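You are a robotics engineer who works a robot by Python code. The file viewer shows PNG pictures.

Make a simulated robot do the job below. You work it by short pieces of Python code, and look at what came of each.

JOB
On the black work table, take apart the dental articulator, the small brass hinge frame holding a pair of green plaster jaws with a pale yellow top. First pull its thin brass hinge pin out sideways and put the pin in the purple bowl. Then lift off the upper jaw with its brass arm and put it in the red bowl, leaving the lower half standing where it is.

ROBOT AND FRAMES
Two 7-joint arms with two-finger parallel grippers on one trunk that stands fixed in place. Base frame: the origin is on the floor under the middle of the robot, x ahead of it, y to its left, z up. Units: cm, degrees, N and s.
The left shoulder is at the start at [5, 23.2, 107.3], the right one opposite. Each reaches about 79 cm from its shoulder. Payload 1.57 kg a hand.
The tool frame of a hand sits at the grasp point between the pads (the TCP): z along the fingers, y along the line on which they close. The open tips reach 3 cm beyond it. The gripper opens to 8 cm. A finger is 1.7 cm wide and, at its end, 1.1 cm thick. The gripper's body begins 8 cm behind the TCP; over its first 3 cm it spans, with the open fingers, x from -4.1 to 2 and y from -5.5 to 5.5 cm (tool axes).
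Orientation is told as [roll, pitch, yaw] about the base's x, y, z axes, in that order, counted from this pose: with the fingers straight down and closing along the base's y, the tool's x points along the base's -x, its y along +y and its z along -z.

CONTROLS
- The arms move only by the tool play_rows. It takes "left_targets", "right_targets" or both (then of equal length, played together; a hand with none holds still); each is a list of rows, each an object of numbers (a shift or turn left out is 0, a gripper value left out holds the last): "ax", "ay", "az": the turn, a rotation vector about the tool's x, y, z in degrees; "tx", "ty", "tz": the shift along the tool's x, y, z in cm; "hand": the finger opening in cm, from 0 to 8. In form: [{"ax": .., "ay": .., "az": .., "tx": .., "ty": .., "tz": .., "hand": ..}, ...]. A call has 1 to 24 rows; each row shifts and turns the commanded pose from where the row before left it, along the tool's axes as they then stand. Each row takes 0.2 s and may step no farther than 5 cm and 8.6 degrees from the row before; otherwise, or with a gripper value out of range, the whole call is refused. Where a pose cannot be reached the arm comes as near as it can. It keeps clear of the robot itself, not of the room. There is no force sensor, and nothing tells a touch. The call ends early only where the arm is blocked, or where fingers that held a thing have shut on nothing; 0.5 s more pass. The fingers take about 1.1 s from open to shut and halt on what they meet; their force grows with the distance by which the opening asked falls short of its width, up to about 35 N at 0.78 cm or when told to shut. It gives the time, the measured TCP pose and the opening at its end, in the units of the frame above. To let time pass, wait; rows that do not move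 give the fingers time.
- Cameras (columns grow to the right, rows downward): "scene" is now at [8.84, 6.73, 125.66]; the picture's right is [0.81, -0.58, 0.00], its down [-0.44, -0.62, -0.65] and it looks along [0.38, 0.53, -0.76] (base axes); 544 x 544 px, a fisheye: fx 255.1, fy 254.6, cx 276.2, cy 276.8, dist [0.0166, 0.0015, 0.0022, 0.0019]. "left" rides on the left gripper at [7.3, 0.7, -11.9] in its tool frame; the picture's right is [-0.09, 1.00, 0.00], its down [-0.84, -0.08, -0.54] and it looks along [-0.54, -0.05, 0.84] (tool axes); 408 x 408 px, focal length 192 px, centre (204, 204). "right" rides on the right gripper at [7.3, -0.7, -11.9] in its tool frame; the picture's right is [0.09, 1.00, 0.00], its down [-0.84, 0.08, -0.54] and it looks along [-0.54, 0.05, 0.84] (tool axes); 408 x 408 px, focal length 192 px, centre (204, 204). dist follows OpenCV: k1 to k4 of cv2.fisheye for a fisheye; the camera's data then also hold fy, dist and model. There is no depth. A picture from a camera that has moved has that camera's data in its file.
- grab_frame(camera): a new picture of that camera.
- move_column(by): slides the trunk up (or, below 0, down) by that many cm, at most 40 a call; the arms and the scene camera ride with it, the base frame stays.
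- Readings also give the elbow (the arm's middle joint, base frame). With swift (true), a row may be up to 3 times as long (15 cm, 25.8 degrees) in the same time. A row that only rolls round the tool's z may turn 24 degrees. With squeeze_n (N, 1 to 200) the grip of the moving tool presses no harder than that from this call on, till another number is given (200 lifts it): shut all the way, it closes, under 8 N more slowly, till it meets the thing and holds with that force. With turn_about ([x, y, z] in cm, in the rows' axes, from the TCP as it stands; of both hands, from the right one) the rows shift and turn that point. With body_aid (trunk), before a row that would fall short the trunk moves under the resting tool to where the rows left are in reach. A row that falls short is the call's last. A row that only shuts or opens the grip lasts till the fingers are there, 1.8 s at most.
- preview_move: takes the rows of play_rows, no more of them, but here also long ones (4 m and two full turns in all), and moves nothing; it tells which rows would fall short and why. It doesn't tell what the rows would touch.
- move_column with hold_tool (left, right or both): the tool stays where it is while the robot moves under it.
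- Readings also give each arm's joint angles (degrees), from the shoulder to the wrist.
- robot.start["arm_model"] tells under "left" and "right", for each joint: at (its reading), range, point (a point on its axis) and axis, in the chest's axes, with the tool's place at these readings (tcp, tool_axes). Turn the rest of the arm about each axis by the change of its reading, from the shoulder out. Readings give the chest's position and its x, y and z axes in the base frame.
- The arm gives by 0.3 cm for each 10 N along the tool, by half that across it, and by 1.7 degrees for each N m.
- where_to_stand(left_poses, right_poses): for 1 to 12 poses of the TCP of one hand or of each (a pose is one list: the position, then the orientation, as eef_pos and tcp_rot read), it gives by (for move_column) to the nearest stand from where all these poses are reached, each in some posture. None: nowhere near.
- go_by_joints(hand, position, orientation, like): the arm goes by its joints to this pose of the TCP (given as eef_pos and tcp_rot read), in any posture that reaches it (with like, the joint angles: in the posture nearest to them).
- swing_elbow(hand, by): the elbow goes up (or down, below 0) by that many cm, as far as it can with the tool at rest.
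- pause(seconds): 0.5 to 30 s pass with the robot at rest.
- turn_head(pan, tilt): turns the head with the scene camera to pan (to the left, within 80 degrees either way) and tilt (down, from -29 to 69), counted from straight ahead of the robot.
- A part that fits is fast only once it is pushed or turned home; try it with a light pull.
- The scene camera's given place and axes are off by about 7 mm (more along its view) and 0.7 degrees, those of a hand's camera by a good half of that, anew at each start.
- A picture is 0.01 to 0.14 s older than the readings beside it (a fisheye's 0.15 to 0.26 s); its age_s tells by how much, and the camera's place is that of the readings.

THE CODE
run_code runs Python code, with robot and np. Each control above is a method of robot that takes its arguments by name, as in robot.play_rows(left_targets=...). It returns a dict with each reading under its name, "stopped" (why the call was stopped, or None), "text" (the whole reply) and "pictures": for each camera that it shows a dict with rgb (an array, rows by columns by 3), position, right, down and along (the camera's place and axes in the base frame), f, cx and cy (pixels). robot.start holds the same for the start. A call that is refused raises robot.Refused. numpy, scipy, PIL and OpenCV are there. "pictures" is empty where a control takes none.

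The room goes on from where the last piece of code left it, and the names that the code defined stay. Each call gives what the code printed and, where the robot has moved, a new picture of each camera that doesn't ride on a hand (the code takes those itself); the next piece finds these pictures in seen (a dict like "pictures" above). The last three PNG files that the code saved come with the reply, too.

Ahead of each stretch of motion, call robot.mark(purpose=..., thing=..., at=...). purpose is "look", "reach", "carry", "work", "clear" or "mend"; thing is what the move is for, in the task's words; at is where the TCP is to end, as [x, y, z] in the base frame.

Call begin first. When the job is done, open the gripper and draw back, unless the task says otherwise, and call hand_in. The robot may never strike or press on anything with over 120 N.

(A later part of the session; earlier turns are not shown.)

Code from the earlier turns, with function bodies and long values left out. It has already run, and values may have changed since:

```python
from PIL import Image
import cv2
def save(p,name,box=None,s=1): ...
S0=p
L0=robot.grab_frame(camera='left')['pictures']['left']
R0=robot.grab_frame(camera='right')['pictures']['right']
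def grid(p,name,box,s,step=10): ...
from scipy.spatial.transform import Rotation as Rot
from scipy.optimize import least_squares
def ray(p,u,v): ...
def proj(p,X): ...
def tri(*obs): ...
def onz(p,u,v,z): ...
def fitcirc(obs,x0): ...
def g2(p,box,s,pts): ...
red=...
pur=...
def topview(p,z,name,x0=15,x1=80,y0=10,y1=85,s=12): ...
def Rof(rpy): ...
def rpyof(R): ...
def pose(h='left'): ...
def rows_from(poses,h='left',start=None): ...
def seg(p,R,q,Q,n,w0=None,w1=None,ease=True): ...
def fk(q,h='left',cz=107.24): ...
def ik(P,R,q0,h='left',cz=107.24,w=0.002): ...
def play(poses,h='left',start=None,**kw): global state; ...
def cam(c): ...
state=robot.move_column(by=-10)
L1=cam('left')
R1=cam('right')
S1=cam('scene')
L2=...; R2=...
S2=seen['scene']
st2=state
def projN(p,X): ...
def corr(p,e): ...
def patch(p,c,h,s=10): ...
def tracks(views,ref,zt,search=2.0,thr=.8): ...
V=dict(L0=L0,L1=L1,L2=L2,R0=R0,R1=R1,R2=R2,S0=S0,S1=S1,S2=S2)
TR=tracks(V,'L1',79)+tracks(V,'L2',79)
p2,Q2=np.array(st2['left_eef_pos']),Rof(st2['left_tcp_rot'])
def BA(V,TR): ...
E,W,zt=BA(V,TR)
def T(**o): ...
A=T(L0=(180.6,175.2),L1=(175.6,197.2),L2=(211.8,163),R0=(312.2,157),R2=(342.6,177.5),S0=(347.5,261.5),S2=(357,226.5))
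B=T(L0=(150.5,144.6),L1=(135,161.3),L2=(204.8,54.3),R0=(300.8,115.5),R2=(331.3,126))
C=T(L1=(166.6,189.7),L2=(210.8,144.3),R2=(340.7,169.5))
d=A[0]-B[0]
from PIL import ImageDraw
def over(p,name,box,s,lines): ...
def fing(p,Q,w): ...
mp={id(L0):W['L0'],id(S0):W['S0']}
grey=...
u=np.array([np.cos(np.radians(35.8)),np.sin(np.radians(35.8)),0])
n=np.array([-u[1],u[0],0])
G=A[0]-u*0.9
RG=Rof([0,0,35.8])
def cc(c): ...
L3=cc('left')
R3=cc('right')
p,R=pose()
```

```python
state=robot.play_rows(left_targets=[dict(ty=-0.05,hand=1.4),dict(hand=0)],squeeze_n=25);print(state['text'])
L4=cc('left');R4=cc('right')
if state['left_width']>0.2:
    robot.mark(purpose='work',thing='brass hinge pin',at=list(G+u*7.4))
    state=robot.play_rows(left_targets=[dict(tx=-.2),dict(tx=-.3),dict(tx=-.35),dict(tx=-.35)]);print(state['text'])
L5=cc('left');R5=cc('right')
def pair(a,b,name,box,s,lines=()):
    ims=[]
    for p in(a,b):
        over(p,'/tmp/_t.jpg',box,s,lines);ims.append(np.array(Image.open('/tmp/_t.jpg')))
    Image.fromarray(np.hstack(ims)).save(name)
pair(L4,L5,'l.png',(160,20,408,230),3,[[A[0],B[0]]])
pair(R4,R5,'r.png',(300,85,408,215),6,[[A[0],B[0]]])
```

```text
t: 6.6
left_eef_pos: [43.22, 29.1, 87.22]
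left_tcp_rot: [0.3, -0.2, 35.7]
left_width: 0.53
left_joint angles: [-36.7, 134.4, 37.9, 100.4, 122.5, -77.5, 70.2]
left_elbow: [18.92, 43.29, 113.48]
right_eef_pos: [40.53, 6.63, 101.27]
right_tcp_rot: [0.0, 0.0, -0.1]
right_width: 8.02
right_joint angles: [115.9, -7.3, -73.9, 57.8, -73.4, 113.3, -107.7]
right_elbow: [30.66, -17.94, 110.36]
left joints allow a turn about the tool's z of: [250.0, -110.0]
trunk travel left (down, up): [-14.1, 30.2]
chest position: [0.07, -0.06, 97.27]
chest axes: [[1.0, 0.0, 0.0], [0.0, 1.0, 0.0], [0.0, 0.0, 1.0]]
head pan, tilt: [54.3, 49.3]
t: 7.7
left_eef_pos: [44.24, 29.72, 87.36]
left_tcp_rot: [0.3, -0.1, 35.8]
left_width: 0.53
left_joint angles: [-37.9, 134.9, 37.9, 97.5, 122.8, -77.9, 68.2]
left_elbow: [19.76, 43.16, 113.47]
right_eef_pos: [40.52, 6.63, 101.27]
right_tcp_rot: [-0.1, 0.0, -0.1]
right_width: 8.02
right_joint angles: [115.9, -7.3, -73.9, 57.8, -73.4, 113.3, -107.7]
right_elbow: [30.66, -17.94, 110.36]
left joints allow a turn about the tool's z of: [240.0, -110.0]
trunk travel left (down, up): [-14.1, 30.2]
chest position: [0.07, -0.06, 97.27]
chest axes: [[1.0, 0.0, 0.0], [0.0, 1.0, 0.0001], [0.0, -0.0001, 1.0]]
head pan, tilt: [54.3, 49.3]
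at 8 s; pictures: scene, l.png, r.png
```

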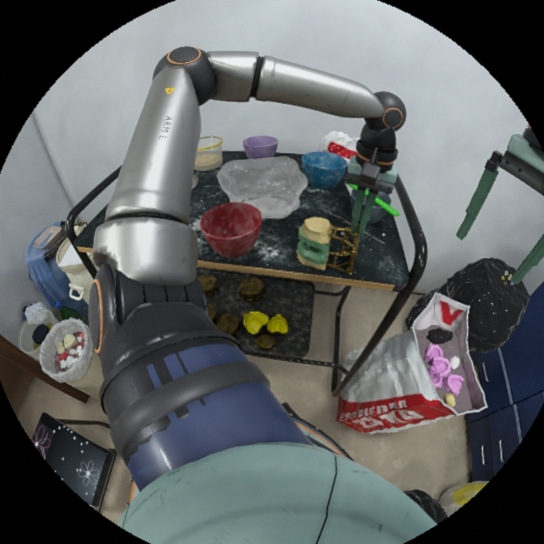

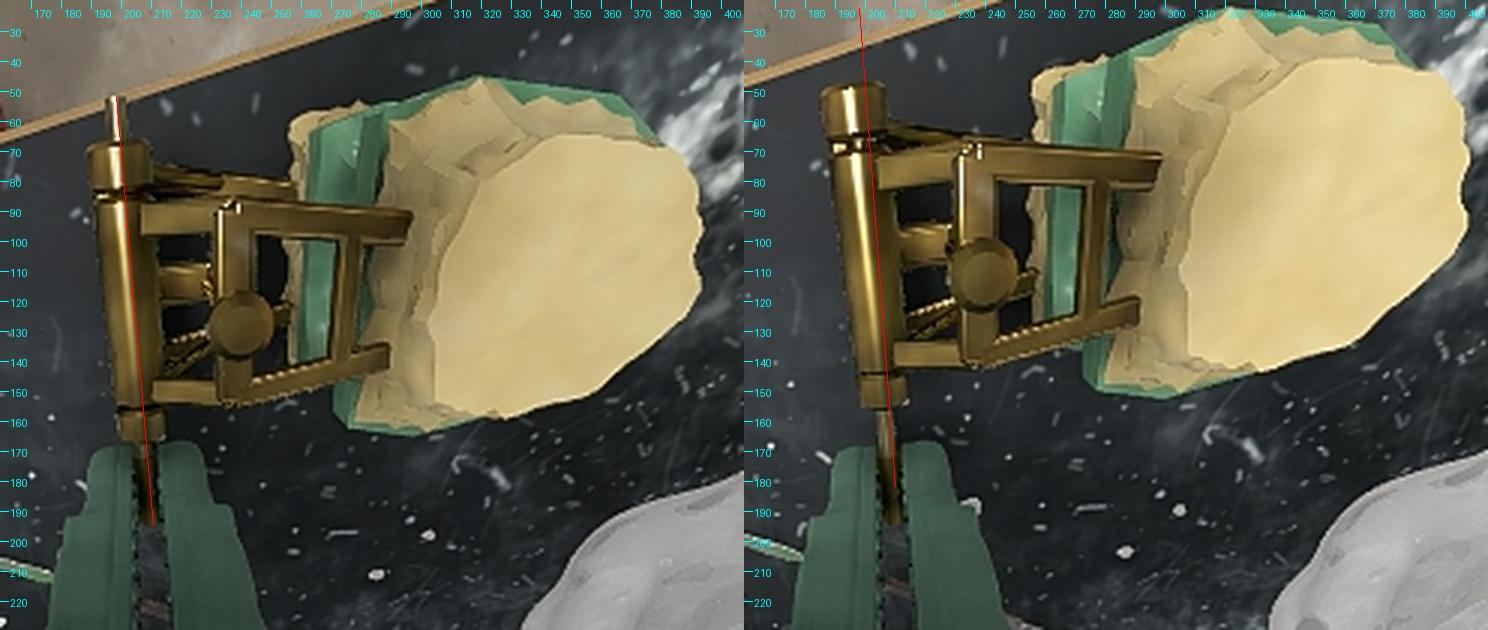

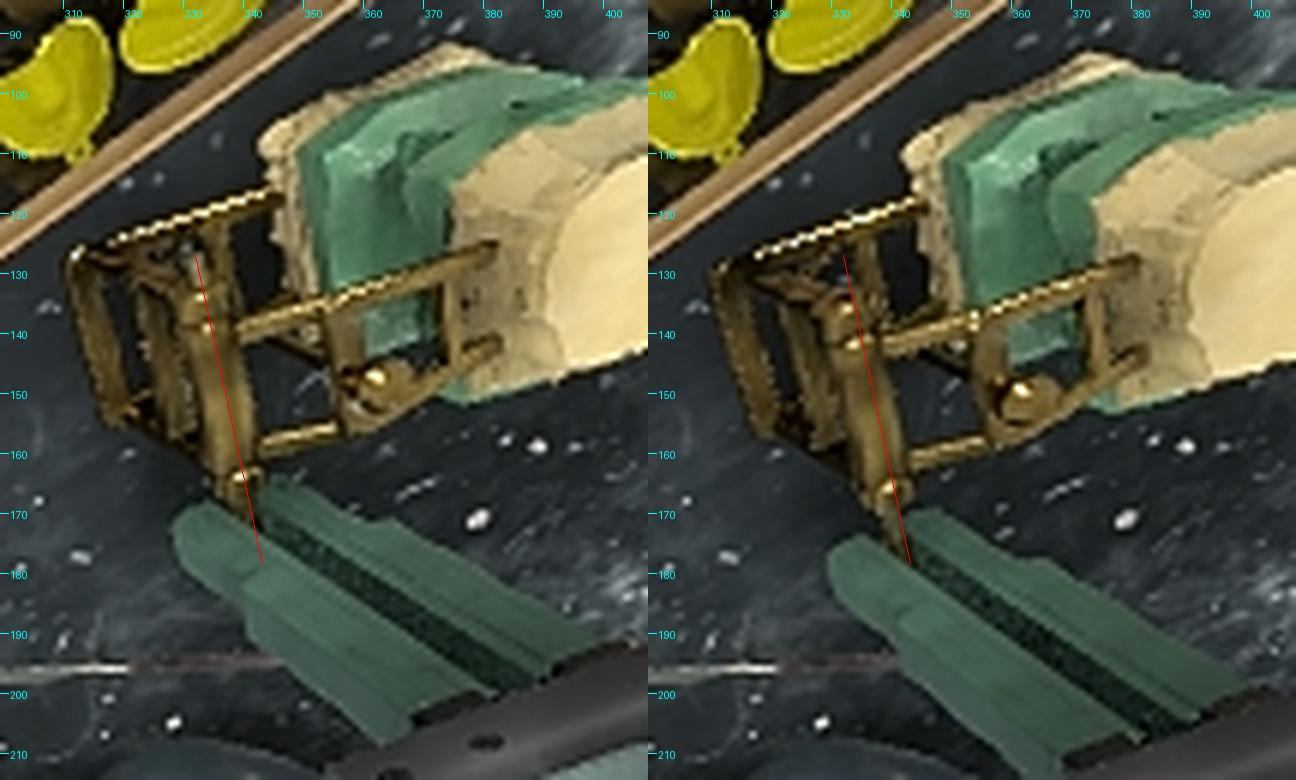

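```python
def relocate(p,ref,zt=zt,search=0.8):
    # refine a view's pose from table specks seen in a reference view
    tr=tracks({'a':ref,'b':p},'a',zt,search=search,thr=.8)
    P=np.array([c for c,o in tr]);uv=np.array([o['b'] for c,o in tr])
    def f(e):return np.r_[((projN(corr(p,e),P)-uv)/.3).ravel(),e/[.15,.15,.15,.3,.3,.3]]
    s=least_squares(f,np.zeros(6),loss='cauchy',f_scale=2);print('reloc',len(tr),s.x,np.median(abs(s.fun)).round(2));return corr(p,s.x)
def Cm(p):return np.stack([p['right'],p['down'],p['along']],1)
Lc=corr(L2,E['L']);tc=Cm(Lc).T@(p2-Lc['position']);Rc=np.linalg.inv(Cm(Lc))@Q2
def tcp_of(p):return p['position']+Cm(p)@tc,Cm(p)@Rc
LL=[relocate(x,W['L2']) for x in (L3,L4,L5)]
for x in LL:
    p,R=tcp_of(x);print(p,rpyof(R),'u,n',(p-G)@u,(p-G)@n)
def flow(a,b,pts,win=15):
    g=lambda p:cv2.resize(cv2.cvtColor(p['rgb'],cv2.COLOR_RGB2GRAY),None,fx=2,fy=2,interpolation=cv2.INTER_CUBIC)
    q,s,e=cv2.calcOpticalFlowPyrLK(g(a),g(b),np.array(pts,'f').reshape(-1,1,2)*2,None,winSize=(2*win,2*win),maxLevel=2)
    return q.reshape(-1,2)/2-pts
fp=[(313,128),(345,108),(374,94),(380,126),(354,136),(334,136),(319,153),(389,159)]
print(flow(R3,R4,fp));print(flow(R3,R5,fp))
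S5=seen['scene'];sp=[(322,267),(349,272),(315,220),(300,255),(345,241)]
print(flow(S2,S5,sp))
topview(LL[0],85.7,'l.png',33,47,22,38,50);topview(LL[2],85.7,'r.png',33,47,22,38,50)
```

```text
reloc 26 [-0.04  0.19 -0.11  0.09  0.03 -0.02] 0.28
reloc 21 [ 0.05  0.1  -0.06 -0.01  0.03 -0.01] 0.17
reloc 23 [ 0.05  0.07 -0.06  0.06 -0.02  0.24] 0.17
[43.21 29.   87.23] [ 0.   -0.14 35.7 ] u,n -0.03358287136128336 0.004226467162022242
[43.25 28.99 87.33] [ 0.25 -0.1  35.71] u,n -0.010899309937124629 -0.031697306482569285
[44.18 29.61 87.34] [ 0.3   0.07 35.83] u,n 1.1122507035714524 -0.07526490051265701
[[-0.01 -0.  ]
 [ 0.04 -0.03]
 [-0.05 -0.  ]
 [ 0.    0.03]
 [-0.   -0.01]
 [ 0.1   0.01]
 [-0.02 -0.01]
 [-0.   -0.01]]
[[-0.45  0.98]
 [-0.69  1.74]
 [-0.8   1.45]
 [-1.02  2.22]
 [-0.16  2.39]
 [-0.22  2.33]
 [-0.19  1.47]
 [ 0.   -0.01]]
[[ 0.54 -0.4 ]
 [ 0.31 -0.1 ]
 [ 1.14 -0.27]
 [ 0.47  0.2 ]
 [ 0.3  -0.59]]
at 8 s; pictures: l.png, r.png
```

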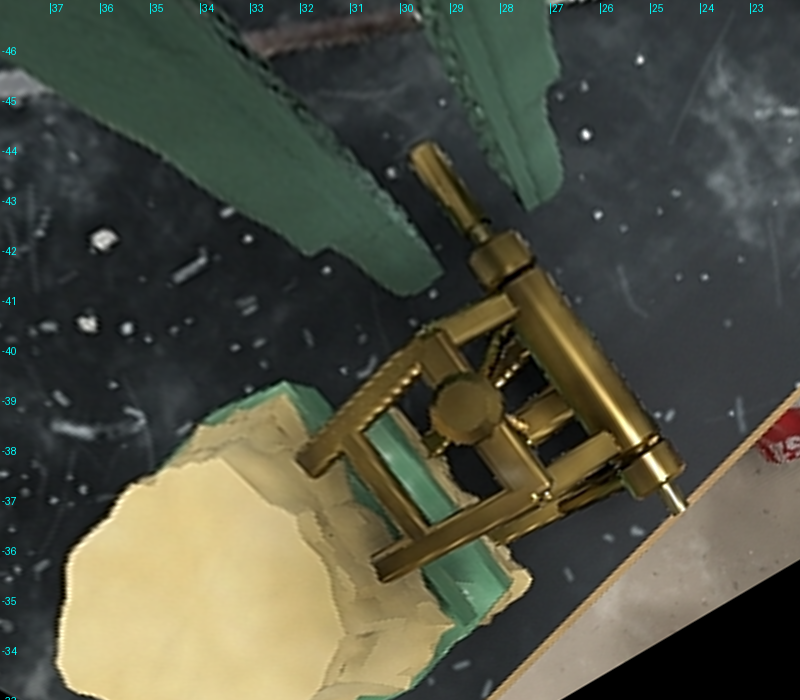

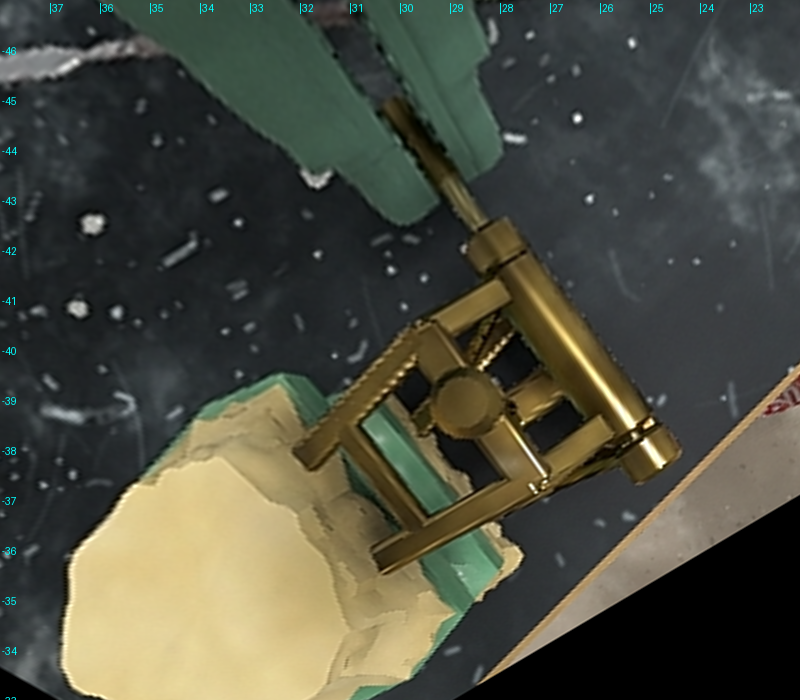

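```python
state=robot.play_rows(left_targets=[dict(tx=-.3),dict(tx=-.5),dict(tx=-.5)]);print(state['text'])
L6=cc('left');R6=cc('right')
print(flow(R5,R6,fp))
x=relocate(L6,W['L2']);LL.append(x);p,R=tcp_of(x);print(p,rpyof(R),'u,n',(p-G)@u,(p-G)@n)
topview(x,85.7,'l.png',33,47,22,38,50)
pair(R5,R6,'r.png',(300,85,408,215),6,[[A[0],B[0]]])
```

```text
t: 8.6
left_eef_pos: [45.44, 30.67, 87.41]
left_tcp_rot: [0.2, -0.1, 35.8]
left_width: 0.53
left_joint angles: [-39.4, 135.3, 38.0, 94.0, 122.9, -78.4, 65.7]
left_elbow: [20.06, 43.24, 113.3]
right_eef_pos: [40.53, 6.63, 101.27]
right_tcp_rot: [-0.1, 0.0, -0.1]
right_width: 8.02
right_joint angles: [115.9, -7.3, -73.9, 57.8, -73.4, 113.3, -107.7]
right_elbow: [30.66, -17.94, 110.36]
left joints allow a turn about the tool's z of: [240.0, -110.0]
trunk travel left (down, up): [-14.1, 30.2]
chest position: [0.08, -0.06, 97.27]
chest axes: [[1.0, 0.0, -0.0001], [0.0, 1.0, 0.0], [0.0001, 0.0, 1.0]]
head pan, tilt: [54.3, 49.3]
[[ 1.75 -1.16]
 [ 1.55  8.31]
 [ 0.92  8.9 ]
 [ 1.09  9.48]
 [ 1.56  8.91]
 [ 0.59  3.14]
 [ 1.03  3.39]
 [ 1.64  7.67]]
reloc 20 [-0.06  0.02 -0.13  0.06 -0.03  0.18] 0.19
[45.35 30.53 87.34] [ 0.22 -0.01 35.84] u,n 2.594492152308392 -0.008971378394598967
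at 9 s; pictures: scene, l.png, r.png
```

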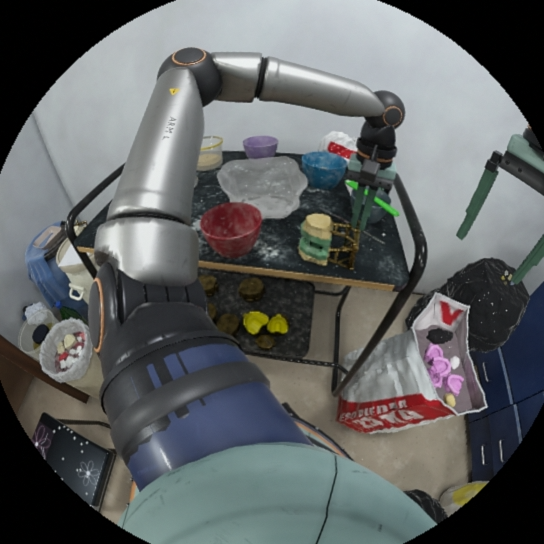

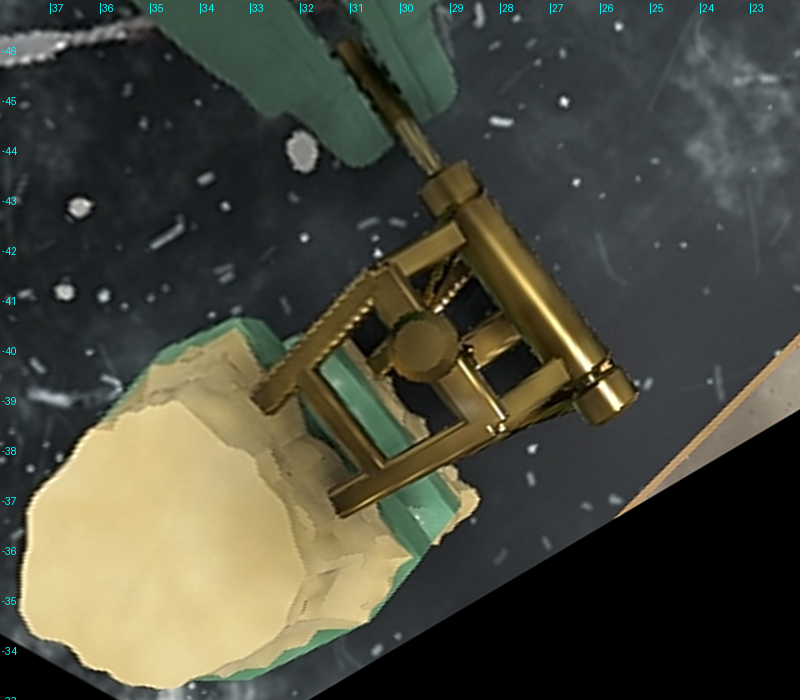

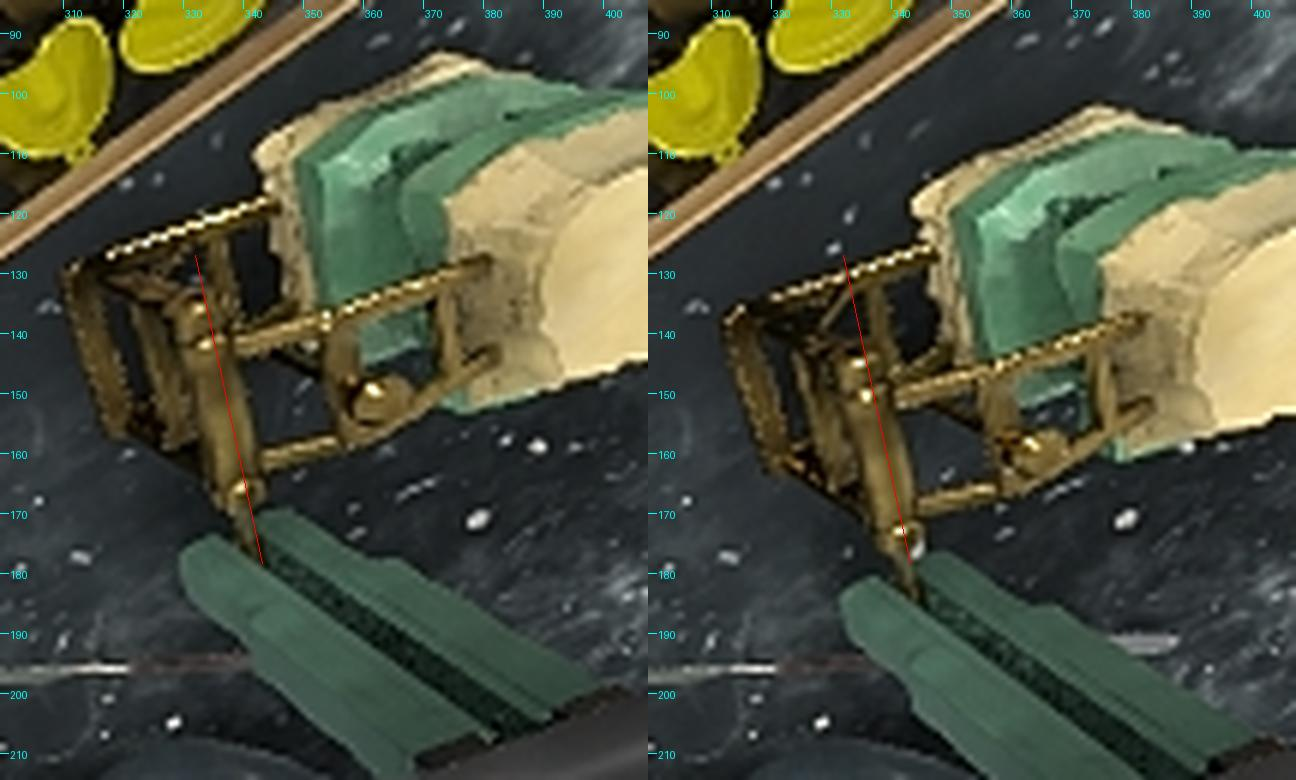

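```python
O=(A[0]+B[0])/2;O[2]=85.7
def un(X):return np.array([(X-O)@u,(X-O)@n,X[2]])
def tv(x,y):return np.array([47-y/50,38-x/50,85.7])
print('orig: lug outer, inner, barrel start, far lug inner, outer',[un(tv(*a)) for a in [(661,481),(643,452),(637,443),(512,275),(489,243)]])
print('now',[un(tv(*a)) for a in [(617,410),(596,379),(589,369),(462,204),(440,172)]])
print('post foot',un(T(R2=(312,127.5),S2=(350,273),R0=(288.5,117.5))[0]))
print('bar bend',un(T(R2=(354,135.5),S2=(345,241.5),L2=(231,81))[0]))
S6=corr(seen['scene'],E['S'])
grid(S6,'a.png',(295,205,375,280),12)
LUG=tv(617,410);LUG=LUG-n*((LUG-O)@n);print(LUG)
RH=Rof([0,-70,35.8]);dH=RH[:,2]
H=LUG+u*0.72+[0,0,-0.35]-dH*3;Hpre=H-dH*3.2;print(H,Hpre)
p,R=pose('right');path=seg(p,R,Hpre,RH,12,8,3)
print(robot.preview_move(right_targets=rows_from(path+[(H,RH,3),(H-u*1.8,RH,3),(H-u*4,RH,3)],'right'))['text'])
q=np.array(state['right_joint angles'])
for P,Q,w in path[1::2]:
    q,e=ik(P,Q,q,'right',97.27);pts=fk(q,'right',97.27)[2];print(q.round(),round(e,2),'elbow',pts[3],'wrist',pts[5],'tip',P+Q[:,2]*3,'cam',P+Q@[7.3,0,-11.9])
print(L6['position'])
```

```text
orig: lug outer, inner, barrel start, far lug inner, outer [array([-3.65, -0.02, 85.7 ]), array([-2.97, -0.06, 85.7 ]), array([-2.75, -0.07, 85.7 ]), array([ 1.44, -0.01, 85.7 ]), array([ 2.23, -0.01, 85.7 ])]
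now [array([-1.98, -0.13, 85.7 ]), array([-1.23, -0.15, 85.7 ]), array([-0.99, -0.16, 85.7 ]), array([ 3.17, -0.03, 85.7 ]), array([ 3.95, -0.05, 85.7 ])]
post foot [-3.56 -0.58 80.78]
bar bend [-2.46  1.82 87.02]
[38.72 25.77 85.7 ]
[37.02 24.54 86.38] [34.58 22.78 87.47]
every row is in reach
[ 115.   -6.  -74.   69.  -78.  106. -104.] 0.0 elbow [ 31.2  -18.46 110.01] wrist [ 36.88   7.55 120.38] tip [40.23  8.72 96.64] cam [ 30.94   7.55 110.34]
[113.  -4. -76.  83. -87.  96. -99.] 0.0 elbow [ 31.61 -19.02 109.32] wrist [ 31.82   8.55 116.79] tip [39.76 11.82 94.38] cam [ 28.05   8.8  105.74]
[ 112.   -5.  -80.   96. -102.   87.  -92.] 0.0 elbow [ 31.89 -18.51 108.5 ] wrist [ 26.62   9.4  111.5 ] tip [39.12 15.46 91.92] cam [25.53 10.26 99.91]
[ 111.   -9.  -88.  105. -121.   81.  -83.] 0.0 elbow [ 31.94 -16.74 107.45] wrist [ 22.43  10.1  105.17] tip [38.33 19.12 89.62] cam [23.98 11.88 93.73]
[ 109.  -14.  -96.  109. -139.   80.  -75.] 0.0 elbow [ 31.7  -14.27 106.12] wrist [19.8  10.73 99.06] tip [37.51 22.28 87.71] cam [23.44 13.51 88.33]
[ 107.  -18. -103.  108. -152.   80.  -70.] 0.0 elbow [ 31.28 -12.19 104.97] wrist [18.58 11.24 94.66] tip [36.87 24.43 86.44] cam [23.49 14.78 84.68]
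[39.77 26.83 98.85]
at 9 s; pictures: scene, a.png
```

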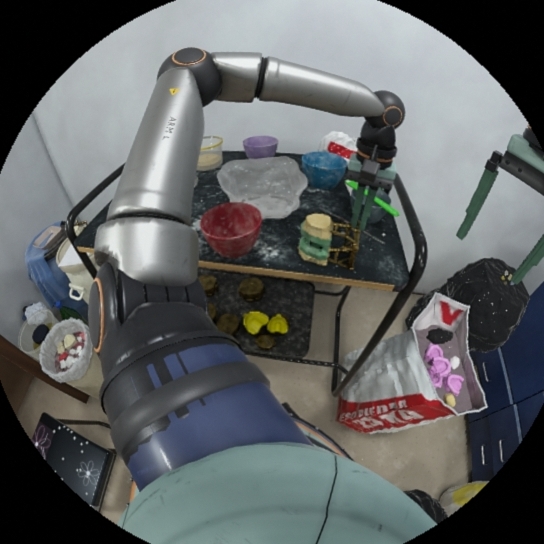

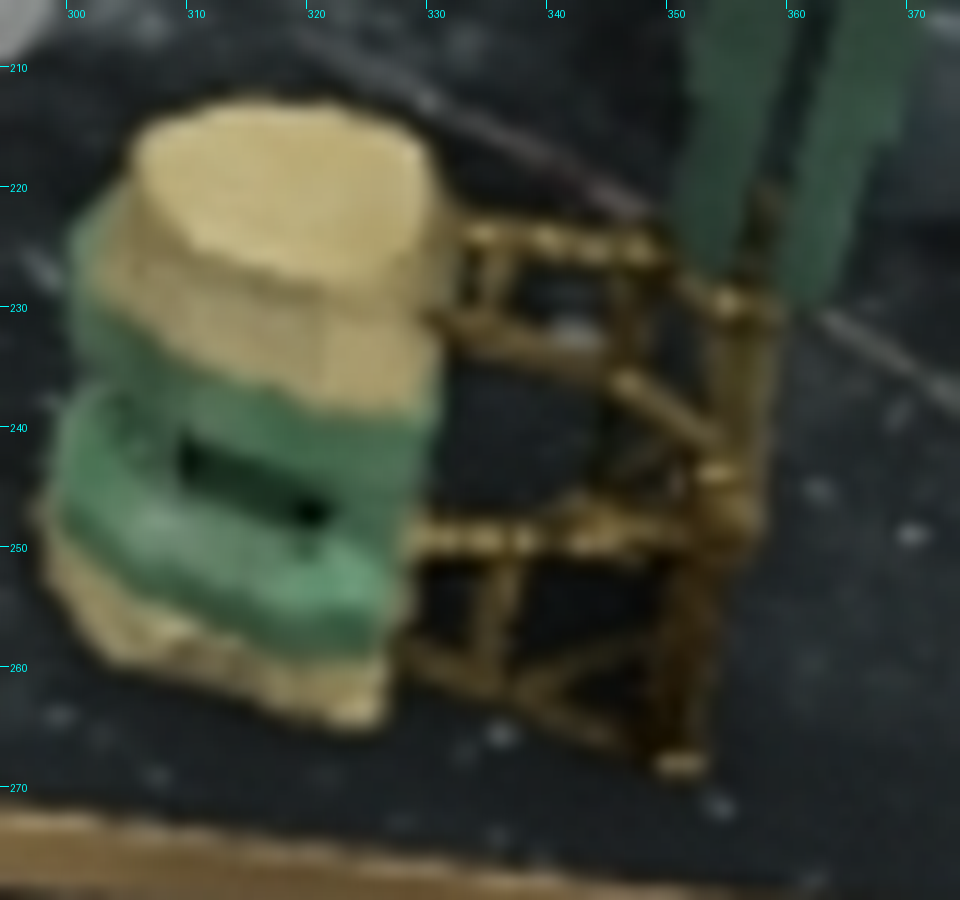

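```python
robot.mark(purpose='reach',thing='lower half of the articulator (hinge lug), to hold it still',at=list(H))
play(path,'right')
L7=cc('left');R7=cc('right');pr,Qr=pose('right')
over(L7,'l.png',(120,0,408,220),3.5,fing(pr,Qr,state['right_width'])+[[A[0],B[0]]])
over(R7,'r.png',(60,90,300,290),4.5,fing(pr,Qr,state['right_width'])+[[A[0],B[0]]])
```

```text
t: 11.6
left_eef_pos: [45.42, 30.64, 87.42]
left_tcp_rot: [0.2, -0.2, 35.8]
left_width: 0.53
left_joint angles: [-39.3, 135.4, 38.0, 94.1, 122.9, -78.4, 65.7]
left_elbow: [20.25, 43.08, 113.02]
right_eef_pos: [34.85, 22.72, 87.31]
right_tcp_rot: [0.3, -70.1, 35.6]
right_width: 2.93
right_joint angles: [115.6, -19.9, -106.3, 108.6, -147.7, 75.4, -62.6]
right_elbow: [29.8, -11.33, 108.36]
right joints allow a turn about the tool's z of: [260.0, -10.0]
trunk travel left (down, up): [-14.1, 30.2]
chest position: [0.07, -0.06, 97.23]
chest axes: [[1.0, 0.0, -0.0001], [0.0, 1.0, 0.0], [0.0001, 0.0, 1.0]]
head pan, tilt: [54.3, 49.3]
at 12 s; pictures: scene, l.png, r.png
```

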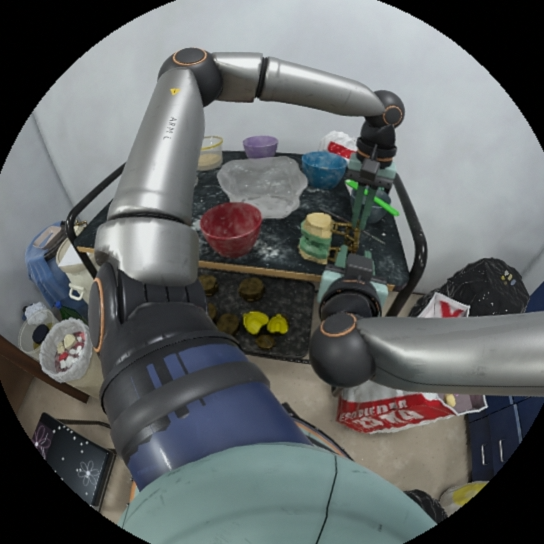

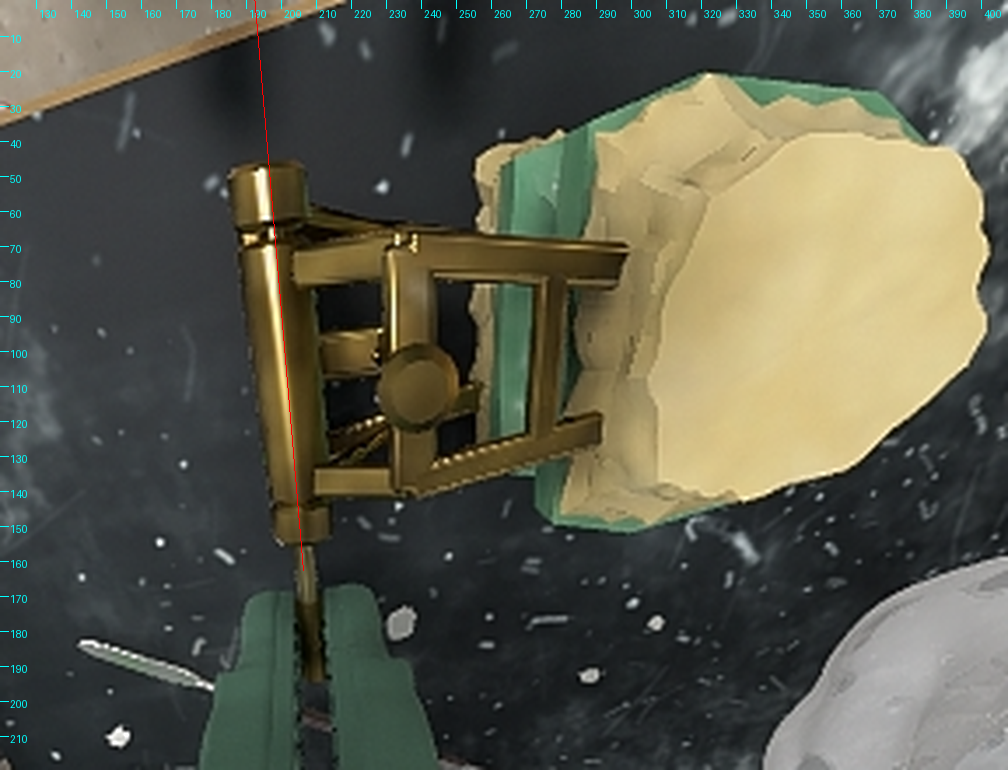

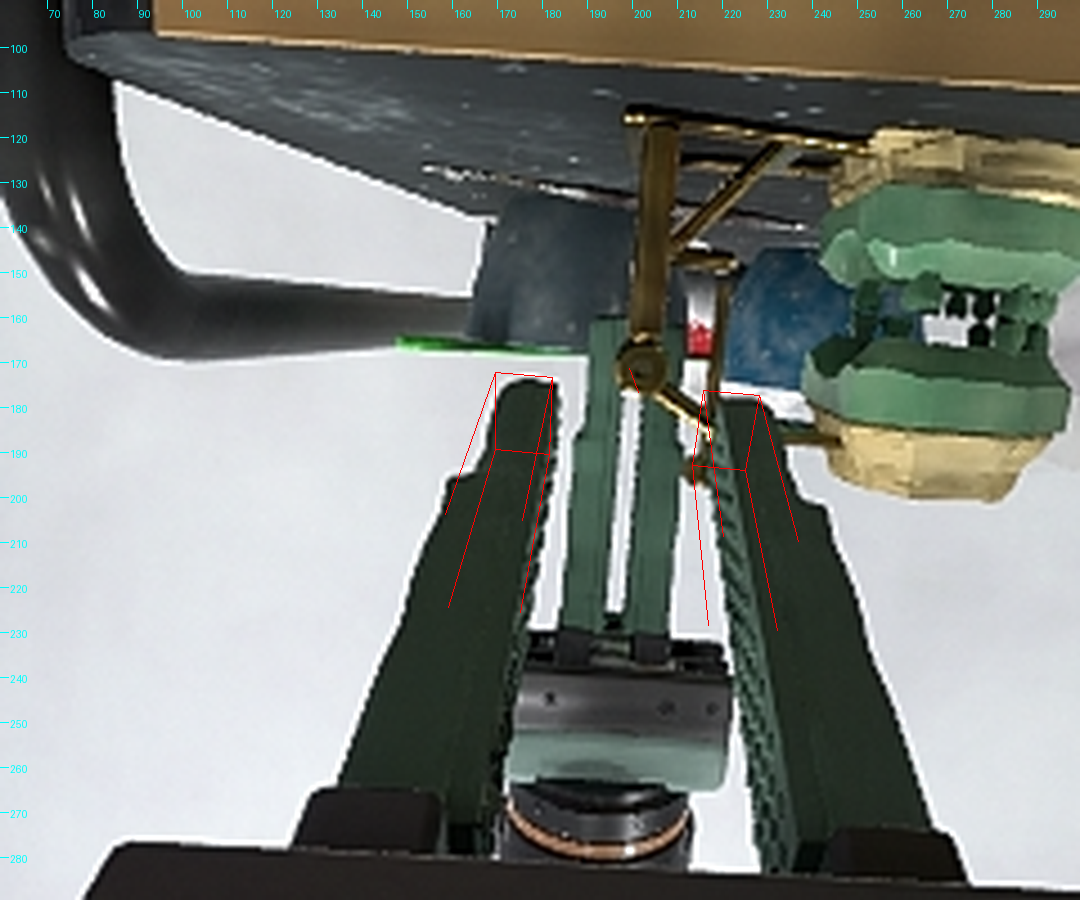

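```python
def onu(p,a,b,uu):
    o,d=ray(p,a,b);return o+d*((uu-(o-O)@u)/(d@u))
X=onu(R7,202-1.3,171.3-1.0,-1.98);print(un(X),'tool',Qr.T@(X-pr))
Ht=X+u*0.72+[0,0,-0.35]-Qr[:,2]*3;print(Ht,Qr.T@(Ht-pr))
def sideview(p,uu,name,n0=-2,n1=13,z0=79,z1=91,s=70):
    ns,zs=np.meshgrid(np.linspace(n1,n0,int((n1-n0)*s)),np.linspace(z1,z0,int((z1-z0)*s)))
    P=O*[1,1,0]+u*uu+ns[...,None]*n+zs[...,None]*np.array([0,0,1])
    uv=projN(p,P);im=Image.fromarray(cv2.remap(p['rgb'],uv[...,0].astype('f'),uv[...,1].astype('f'),cv2.INTER_CUBIC));dr=ImageDraw.Draw(im)
    for z in range(z0,z1):dr.text((2,(z1-z)*s-5),'-'+str(z),fill='red')
    for y in range(n0,n1):dr.text(((n1-y)*s-1,2),'|'+str(y),fill='red')
    im.save(name)
sideview(R7,1.0,'r.png')
def planview(p,z,name,n0=-2,n1=13,u0=-5,u1=7,s=60):
    ns,us=np.meshgrid(np.linspace(n1,n0,int((n1-n0)*s)),np.linspace(u1,u0,int((u1-u0)*s)))
    P=O*[1,1,0]+[0,0,z]+ns[...,None]*n+us[...,None]*u
    uv=projN(p,P);im=Image.fromarray(cv2.remap(p['rgb'],uv[...,0].astype('f'),uv[...,1].astype('f'),cv2.INTER_CUBIC));dr=ImageDraw.Draw(im)
    for z in range(u0,u1):dr.text((2,(u1-z)*s-5),'-  '+str(z),fill='red')
    for y in range(n0,n1):dr.text(((n1-y)*s-1,2),'|'+str(y),fill='red')
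    im.save(name)
planview(W['L1'],86.1,'l.png',u0=-6,u1=5);planview(W['L2'],86.1,'a.png',u0=-6,u1=5)
```

```text
[-1.98 -0.03 85.23] tool [0.28 0.17 5.34]
[37.04 24.51 85.9 ] [0.37 0.17 3.14]
at 12 s; pictures: r.png, l.png, a.png
```

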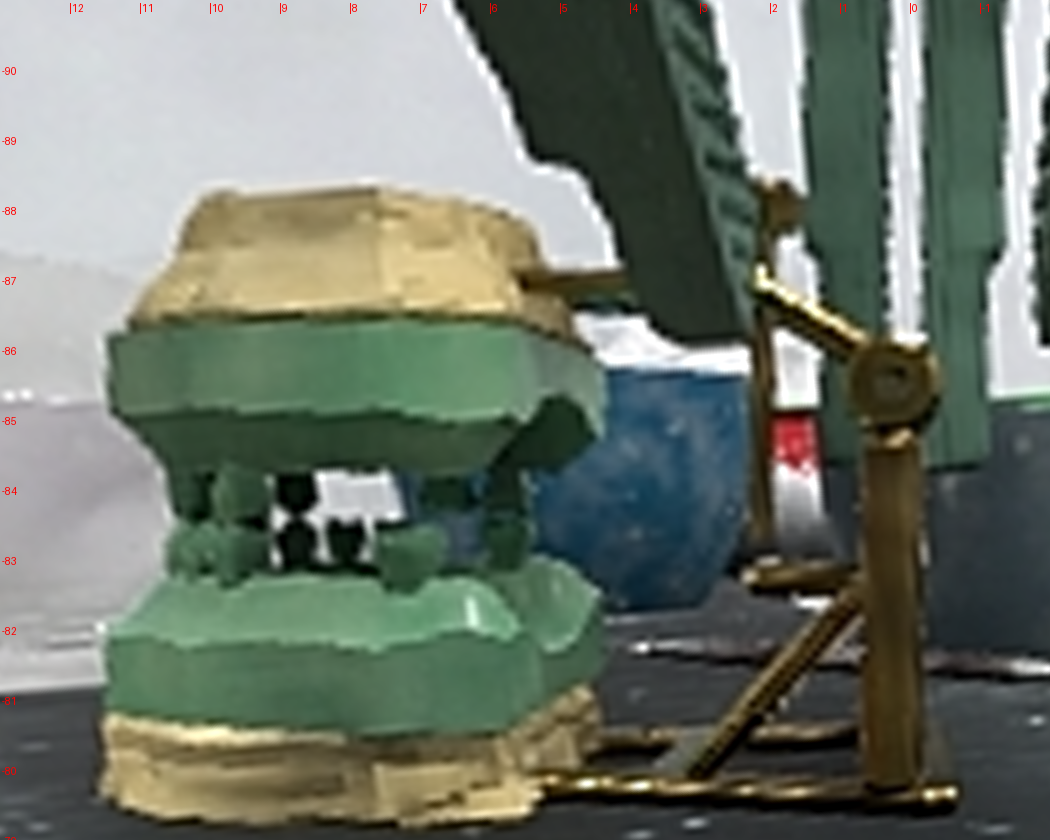

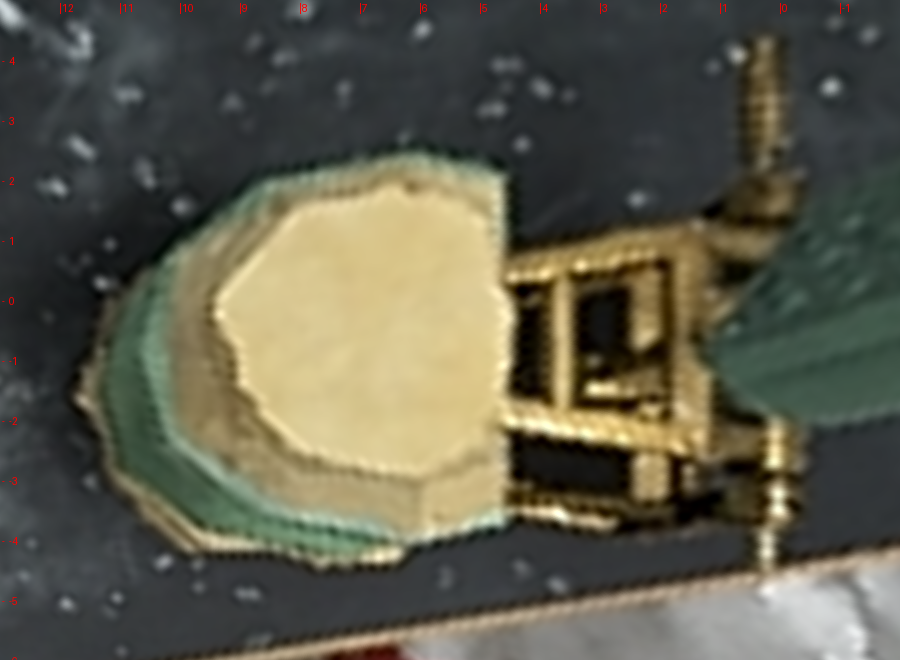

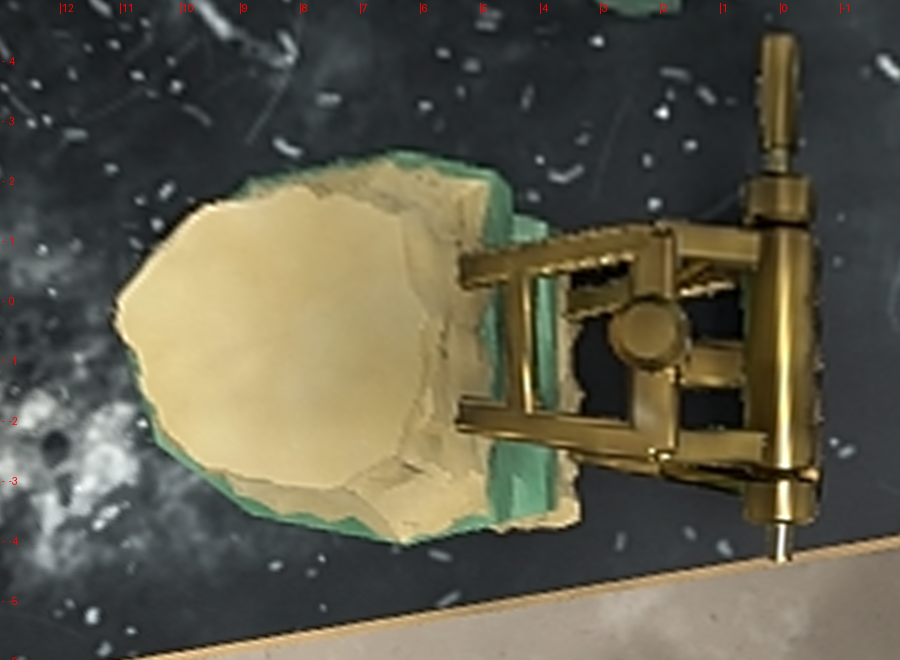

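```python
d=np.array([.28,.15,3.1])
state=robot.play_rows(right_targets=[dict(tx=d[0]*s,ty=d[1]*s,tz=d[2]*s,hand=w) for s,w in((.3,2.6),(.35,2.2),(.22,2.2),(.13,2.2))]);print(state['text'])
L8=cc('left');R8=cc('right');pr,Qr=pose('right')
over(L8,'l.png',(120,0,290,130),6,fing(pr,Qr,state['right_width']))
over(R8,'r.png',(130,90,290,240),6,fing(pr,Qr,state['right_width']))
```

```text
t: 12.7
left_eef_pos: [45.42, 30.64, 87.42]
left_tcp_rot: [0.2, -0.2, 35.8]
left_width: 0.53
left_joint angles: [-39.3, 135.3, 38.0, 94.1, 122.9, -78.4, 65.7]
left_elbow: [20.25, 43.08, 113.02]
right_eef_pos: [36.93, 24.43, 86.09]
right_tcp_rot: [0.1, -70.1, 35.7]
right_width: 2.22
right_joint angles: [113.3, -21.9, -109.1, 101.9, -149.4, 71.1, -63.5]
right_elbow: [29.64, -10.34, 107.22]
right joints allow a turn about the tool's z of: [260.0, 0.0]
trunk travel left (down, up): [-14.1, 30.2]
chest position: [0.07, -0.06, 97.23]
chest axes: [[1.0, 0.0, -0.0001], [0.0, 1.0, 0.0001], [0.0001, -0.0001, 1.0]]
head pan, tilt: [54.3, 49.3]
at 13 s; pictures: scene, l.png, r.png
```

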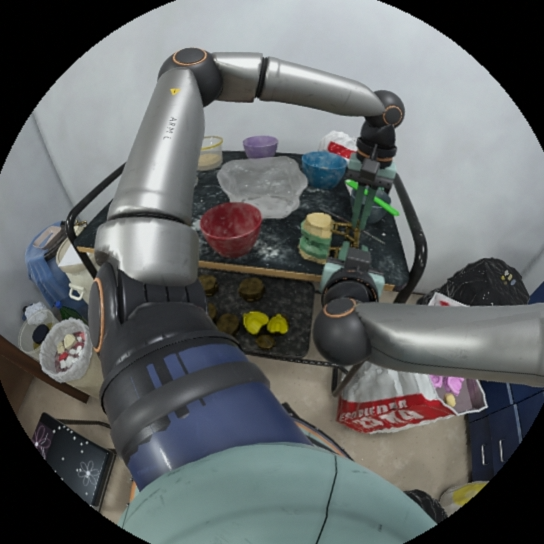

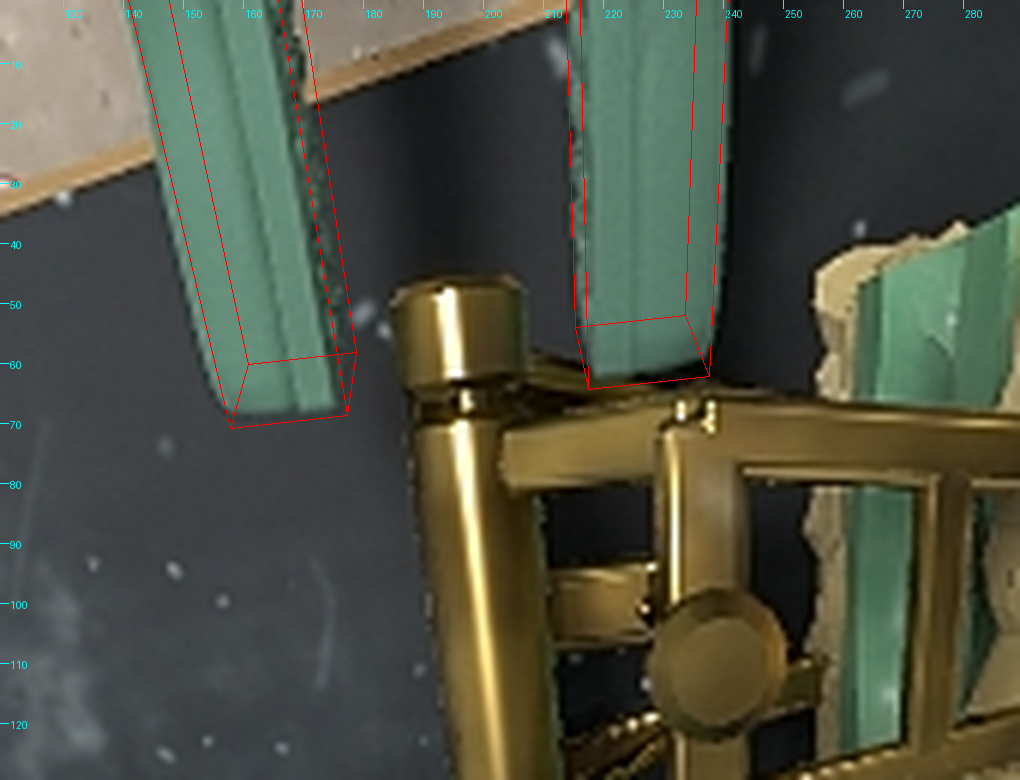

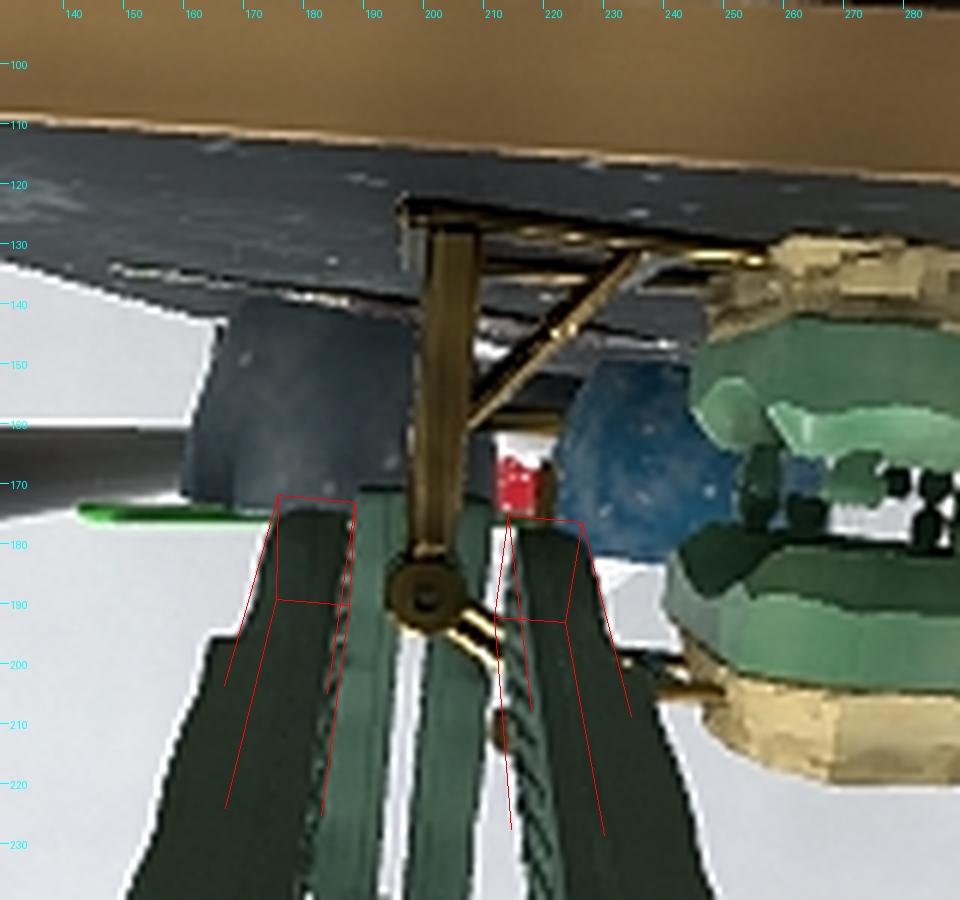

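```python
def lin(vec,fr,h,**kw):
    t=pose(h)[1].T@np.array(vec,float);return [dict(tx=float(t[0]*s),ty=float(t[1]*s),tz=float(t[2]*s),**kw) for s in fr]
state=robot.play_rows(right_targets=lin(u*.12+[0,0,.3],[1],'right',hand=1.9)+[dict(hand=0)],squeeze_n=28);print(state['text'])
L9=cc('left');R9=cc('right')
if state['right_width']>0.7:
    robot.mark(purpose='mend',thing='lower half of the articulator, back to its place',at=list(pose('right')[0]-u*1.7))
    state=robot.play_rows(right_targets=lin(-u*1.7,[.1,.2,.25,.25,.2],'right'));print(state['text'])
L10=cc('left');R10=cc('right')
pair(L9,L10,'l.png',(140,0,408,220),3,[[A[0],B[0]]])
pair(R9,R10,'r.png',(160,100,330,240),4.5)
```

```text
t: 13.7
left_eef_pos: [45.41, 30.65, 87.42]
left_tcp_rot: [0.3, -0.2, 35.8]
left_width: 0.53
left_joint angles: [-39.3, 135.3, 38.0, 94.1, 122.9, -78.4, 65.7]
left_elbow: [20.25, 43.08, 113.02]
right_eef_pos: [36.89, 24.47, 86.45]
right_tcp_rot: [0.2, -70.1, 35.6]
right_width: 1.21
right_joint angles: [113.6, -21.7, -108.7, 101.8, -149.0, 70.9, -63.9]
right_elbow: [29.37, -10.72, 107.16]
right joints allow a turn about the tool's z of: [260.0, 0.0]
trunk travel left (down, up): [-14.1, 30.2]
chest position: [0.07, -0.06, 97.23]
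chest axes: [[1.0, 0.0, 0.0], [0.0, 1.0, 0.0], [0.0, 0.0, 1.0]]
head pan, tilt: [54.3, 49.3]
t: 15.0
left_eef_pos: [45.42, 30.66, 87.41]
left_tcp_rot: [0.3, -0.2, 35.7]
left_width: 0.53
left_joint angles: [-39.3, 135.3, 38.0, 94.1, 122.8, -78.4, 65.7]
left_elbow: [20.25, 43.08, 113.02]
right_eef_pos: [35.54, 23.65, 86.27]
right_tcp_rot: [0.2, -70.1, 35.4]
right_width: 1.2
right_joint angles: [114.2, -21.5, -108.0, 105.3, -148.8, 73.9, -62.5]
right_elbow: [29.77, -10.29, 107.83]
right joints allow a turn about the tool's z of: [260.0, -10.0]
trunk travel left (down, up): [-14.1, 30.2]
chest position: [0.07, -0.06, 97.23]
chest axes: [[1.0, 0.0, 0.0], [0.0, 1.0, 0.0], [0.0, 0.0, 1.0]]
head pan, tilt: [54.3, 49.3]
at 15 s; pictures: scene, l.png, r.png
```

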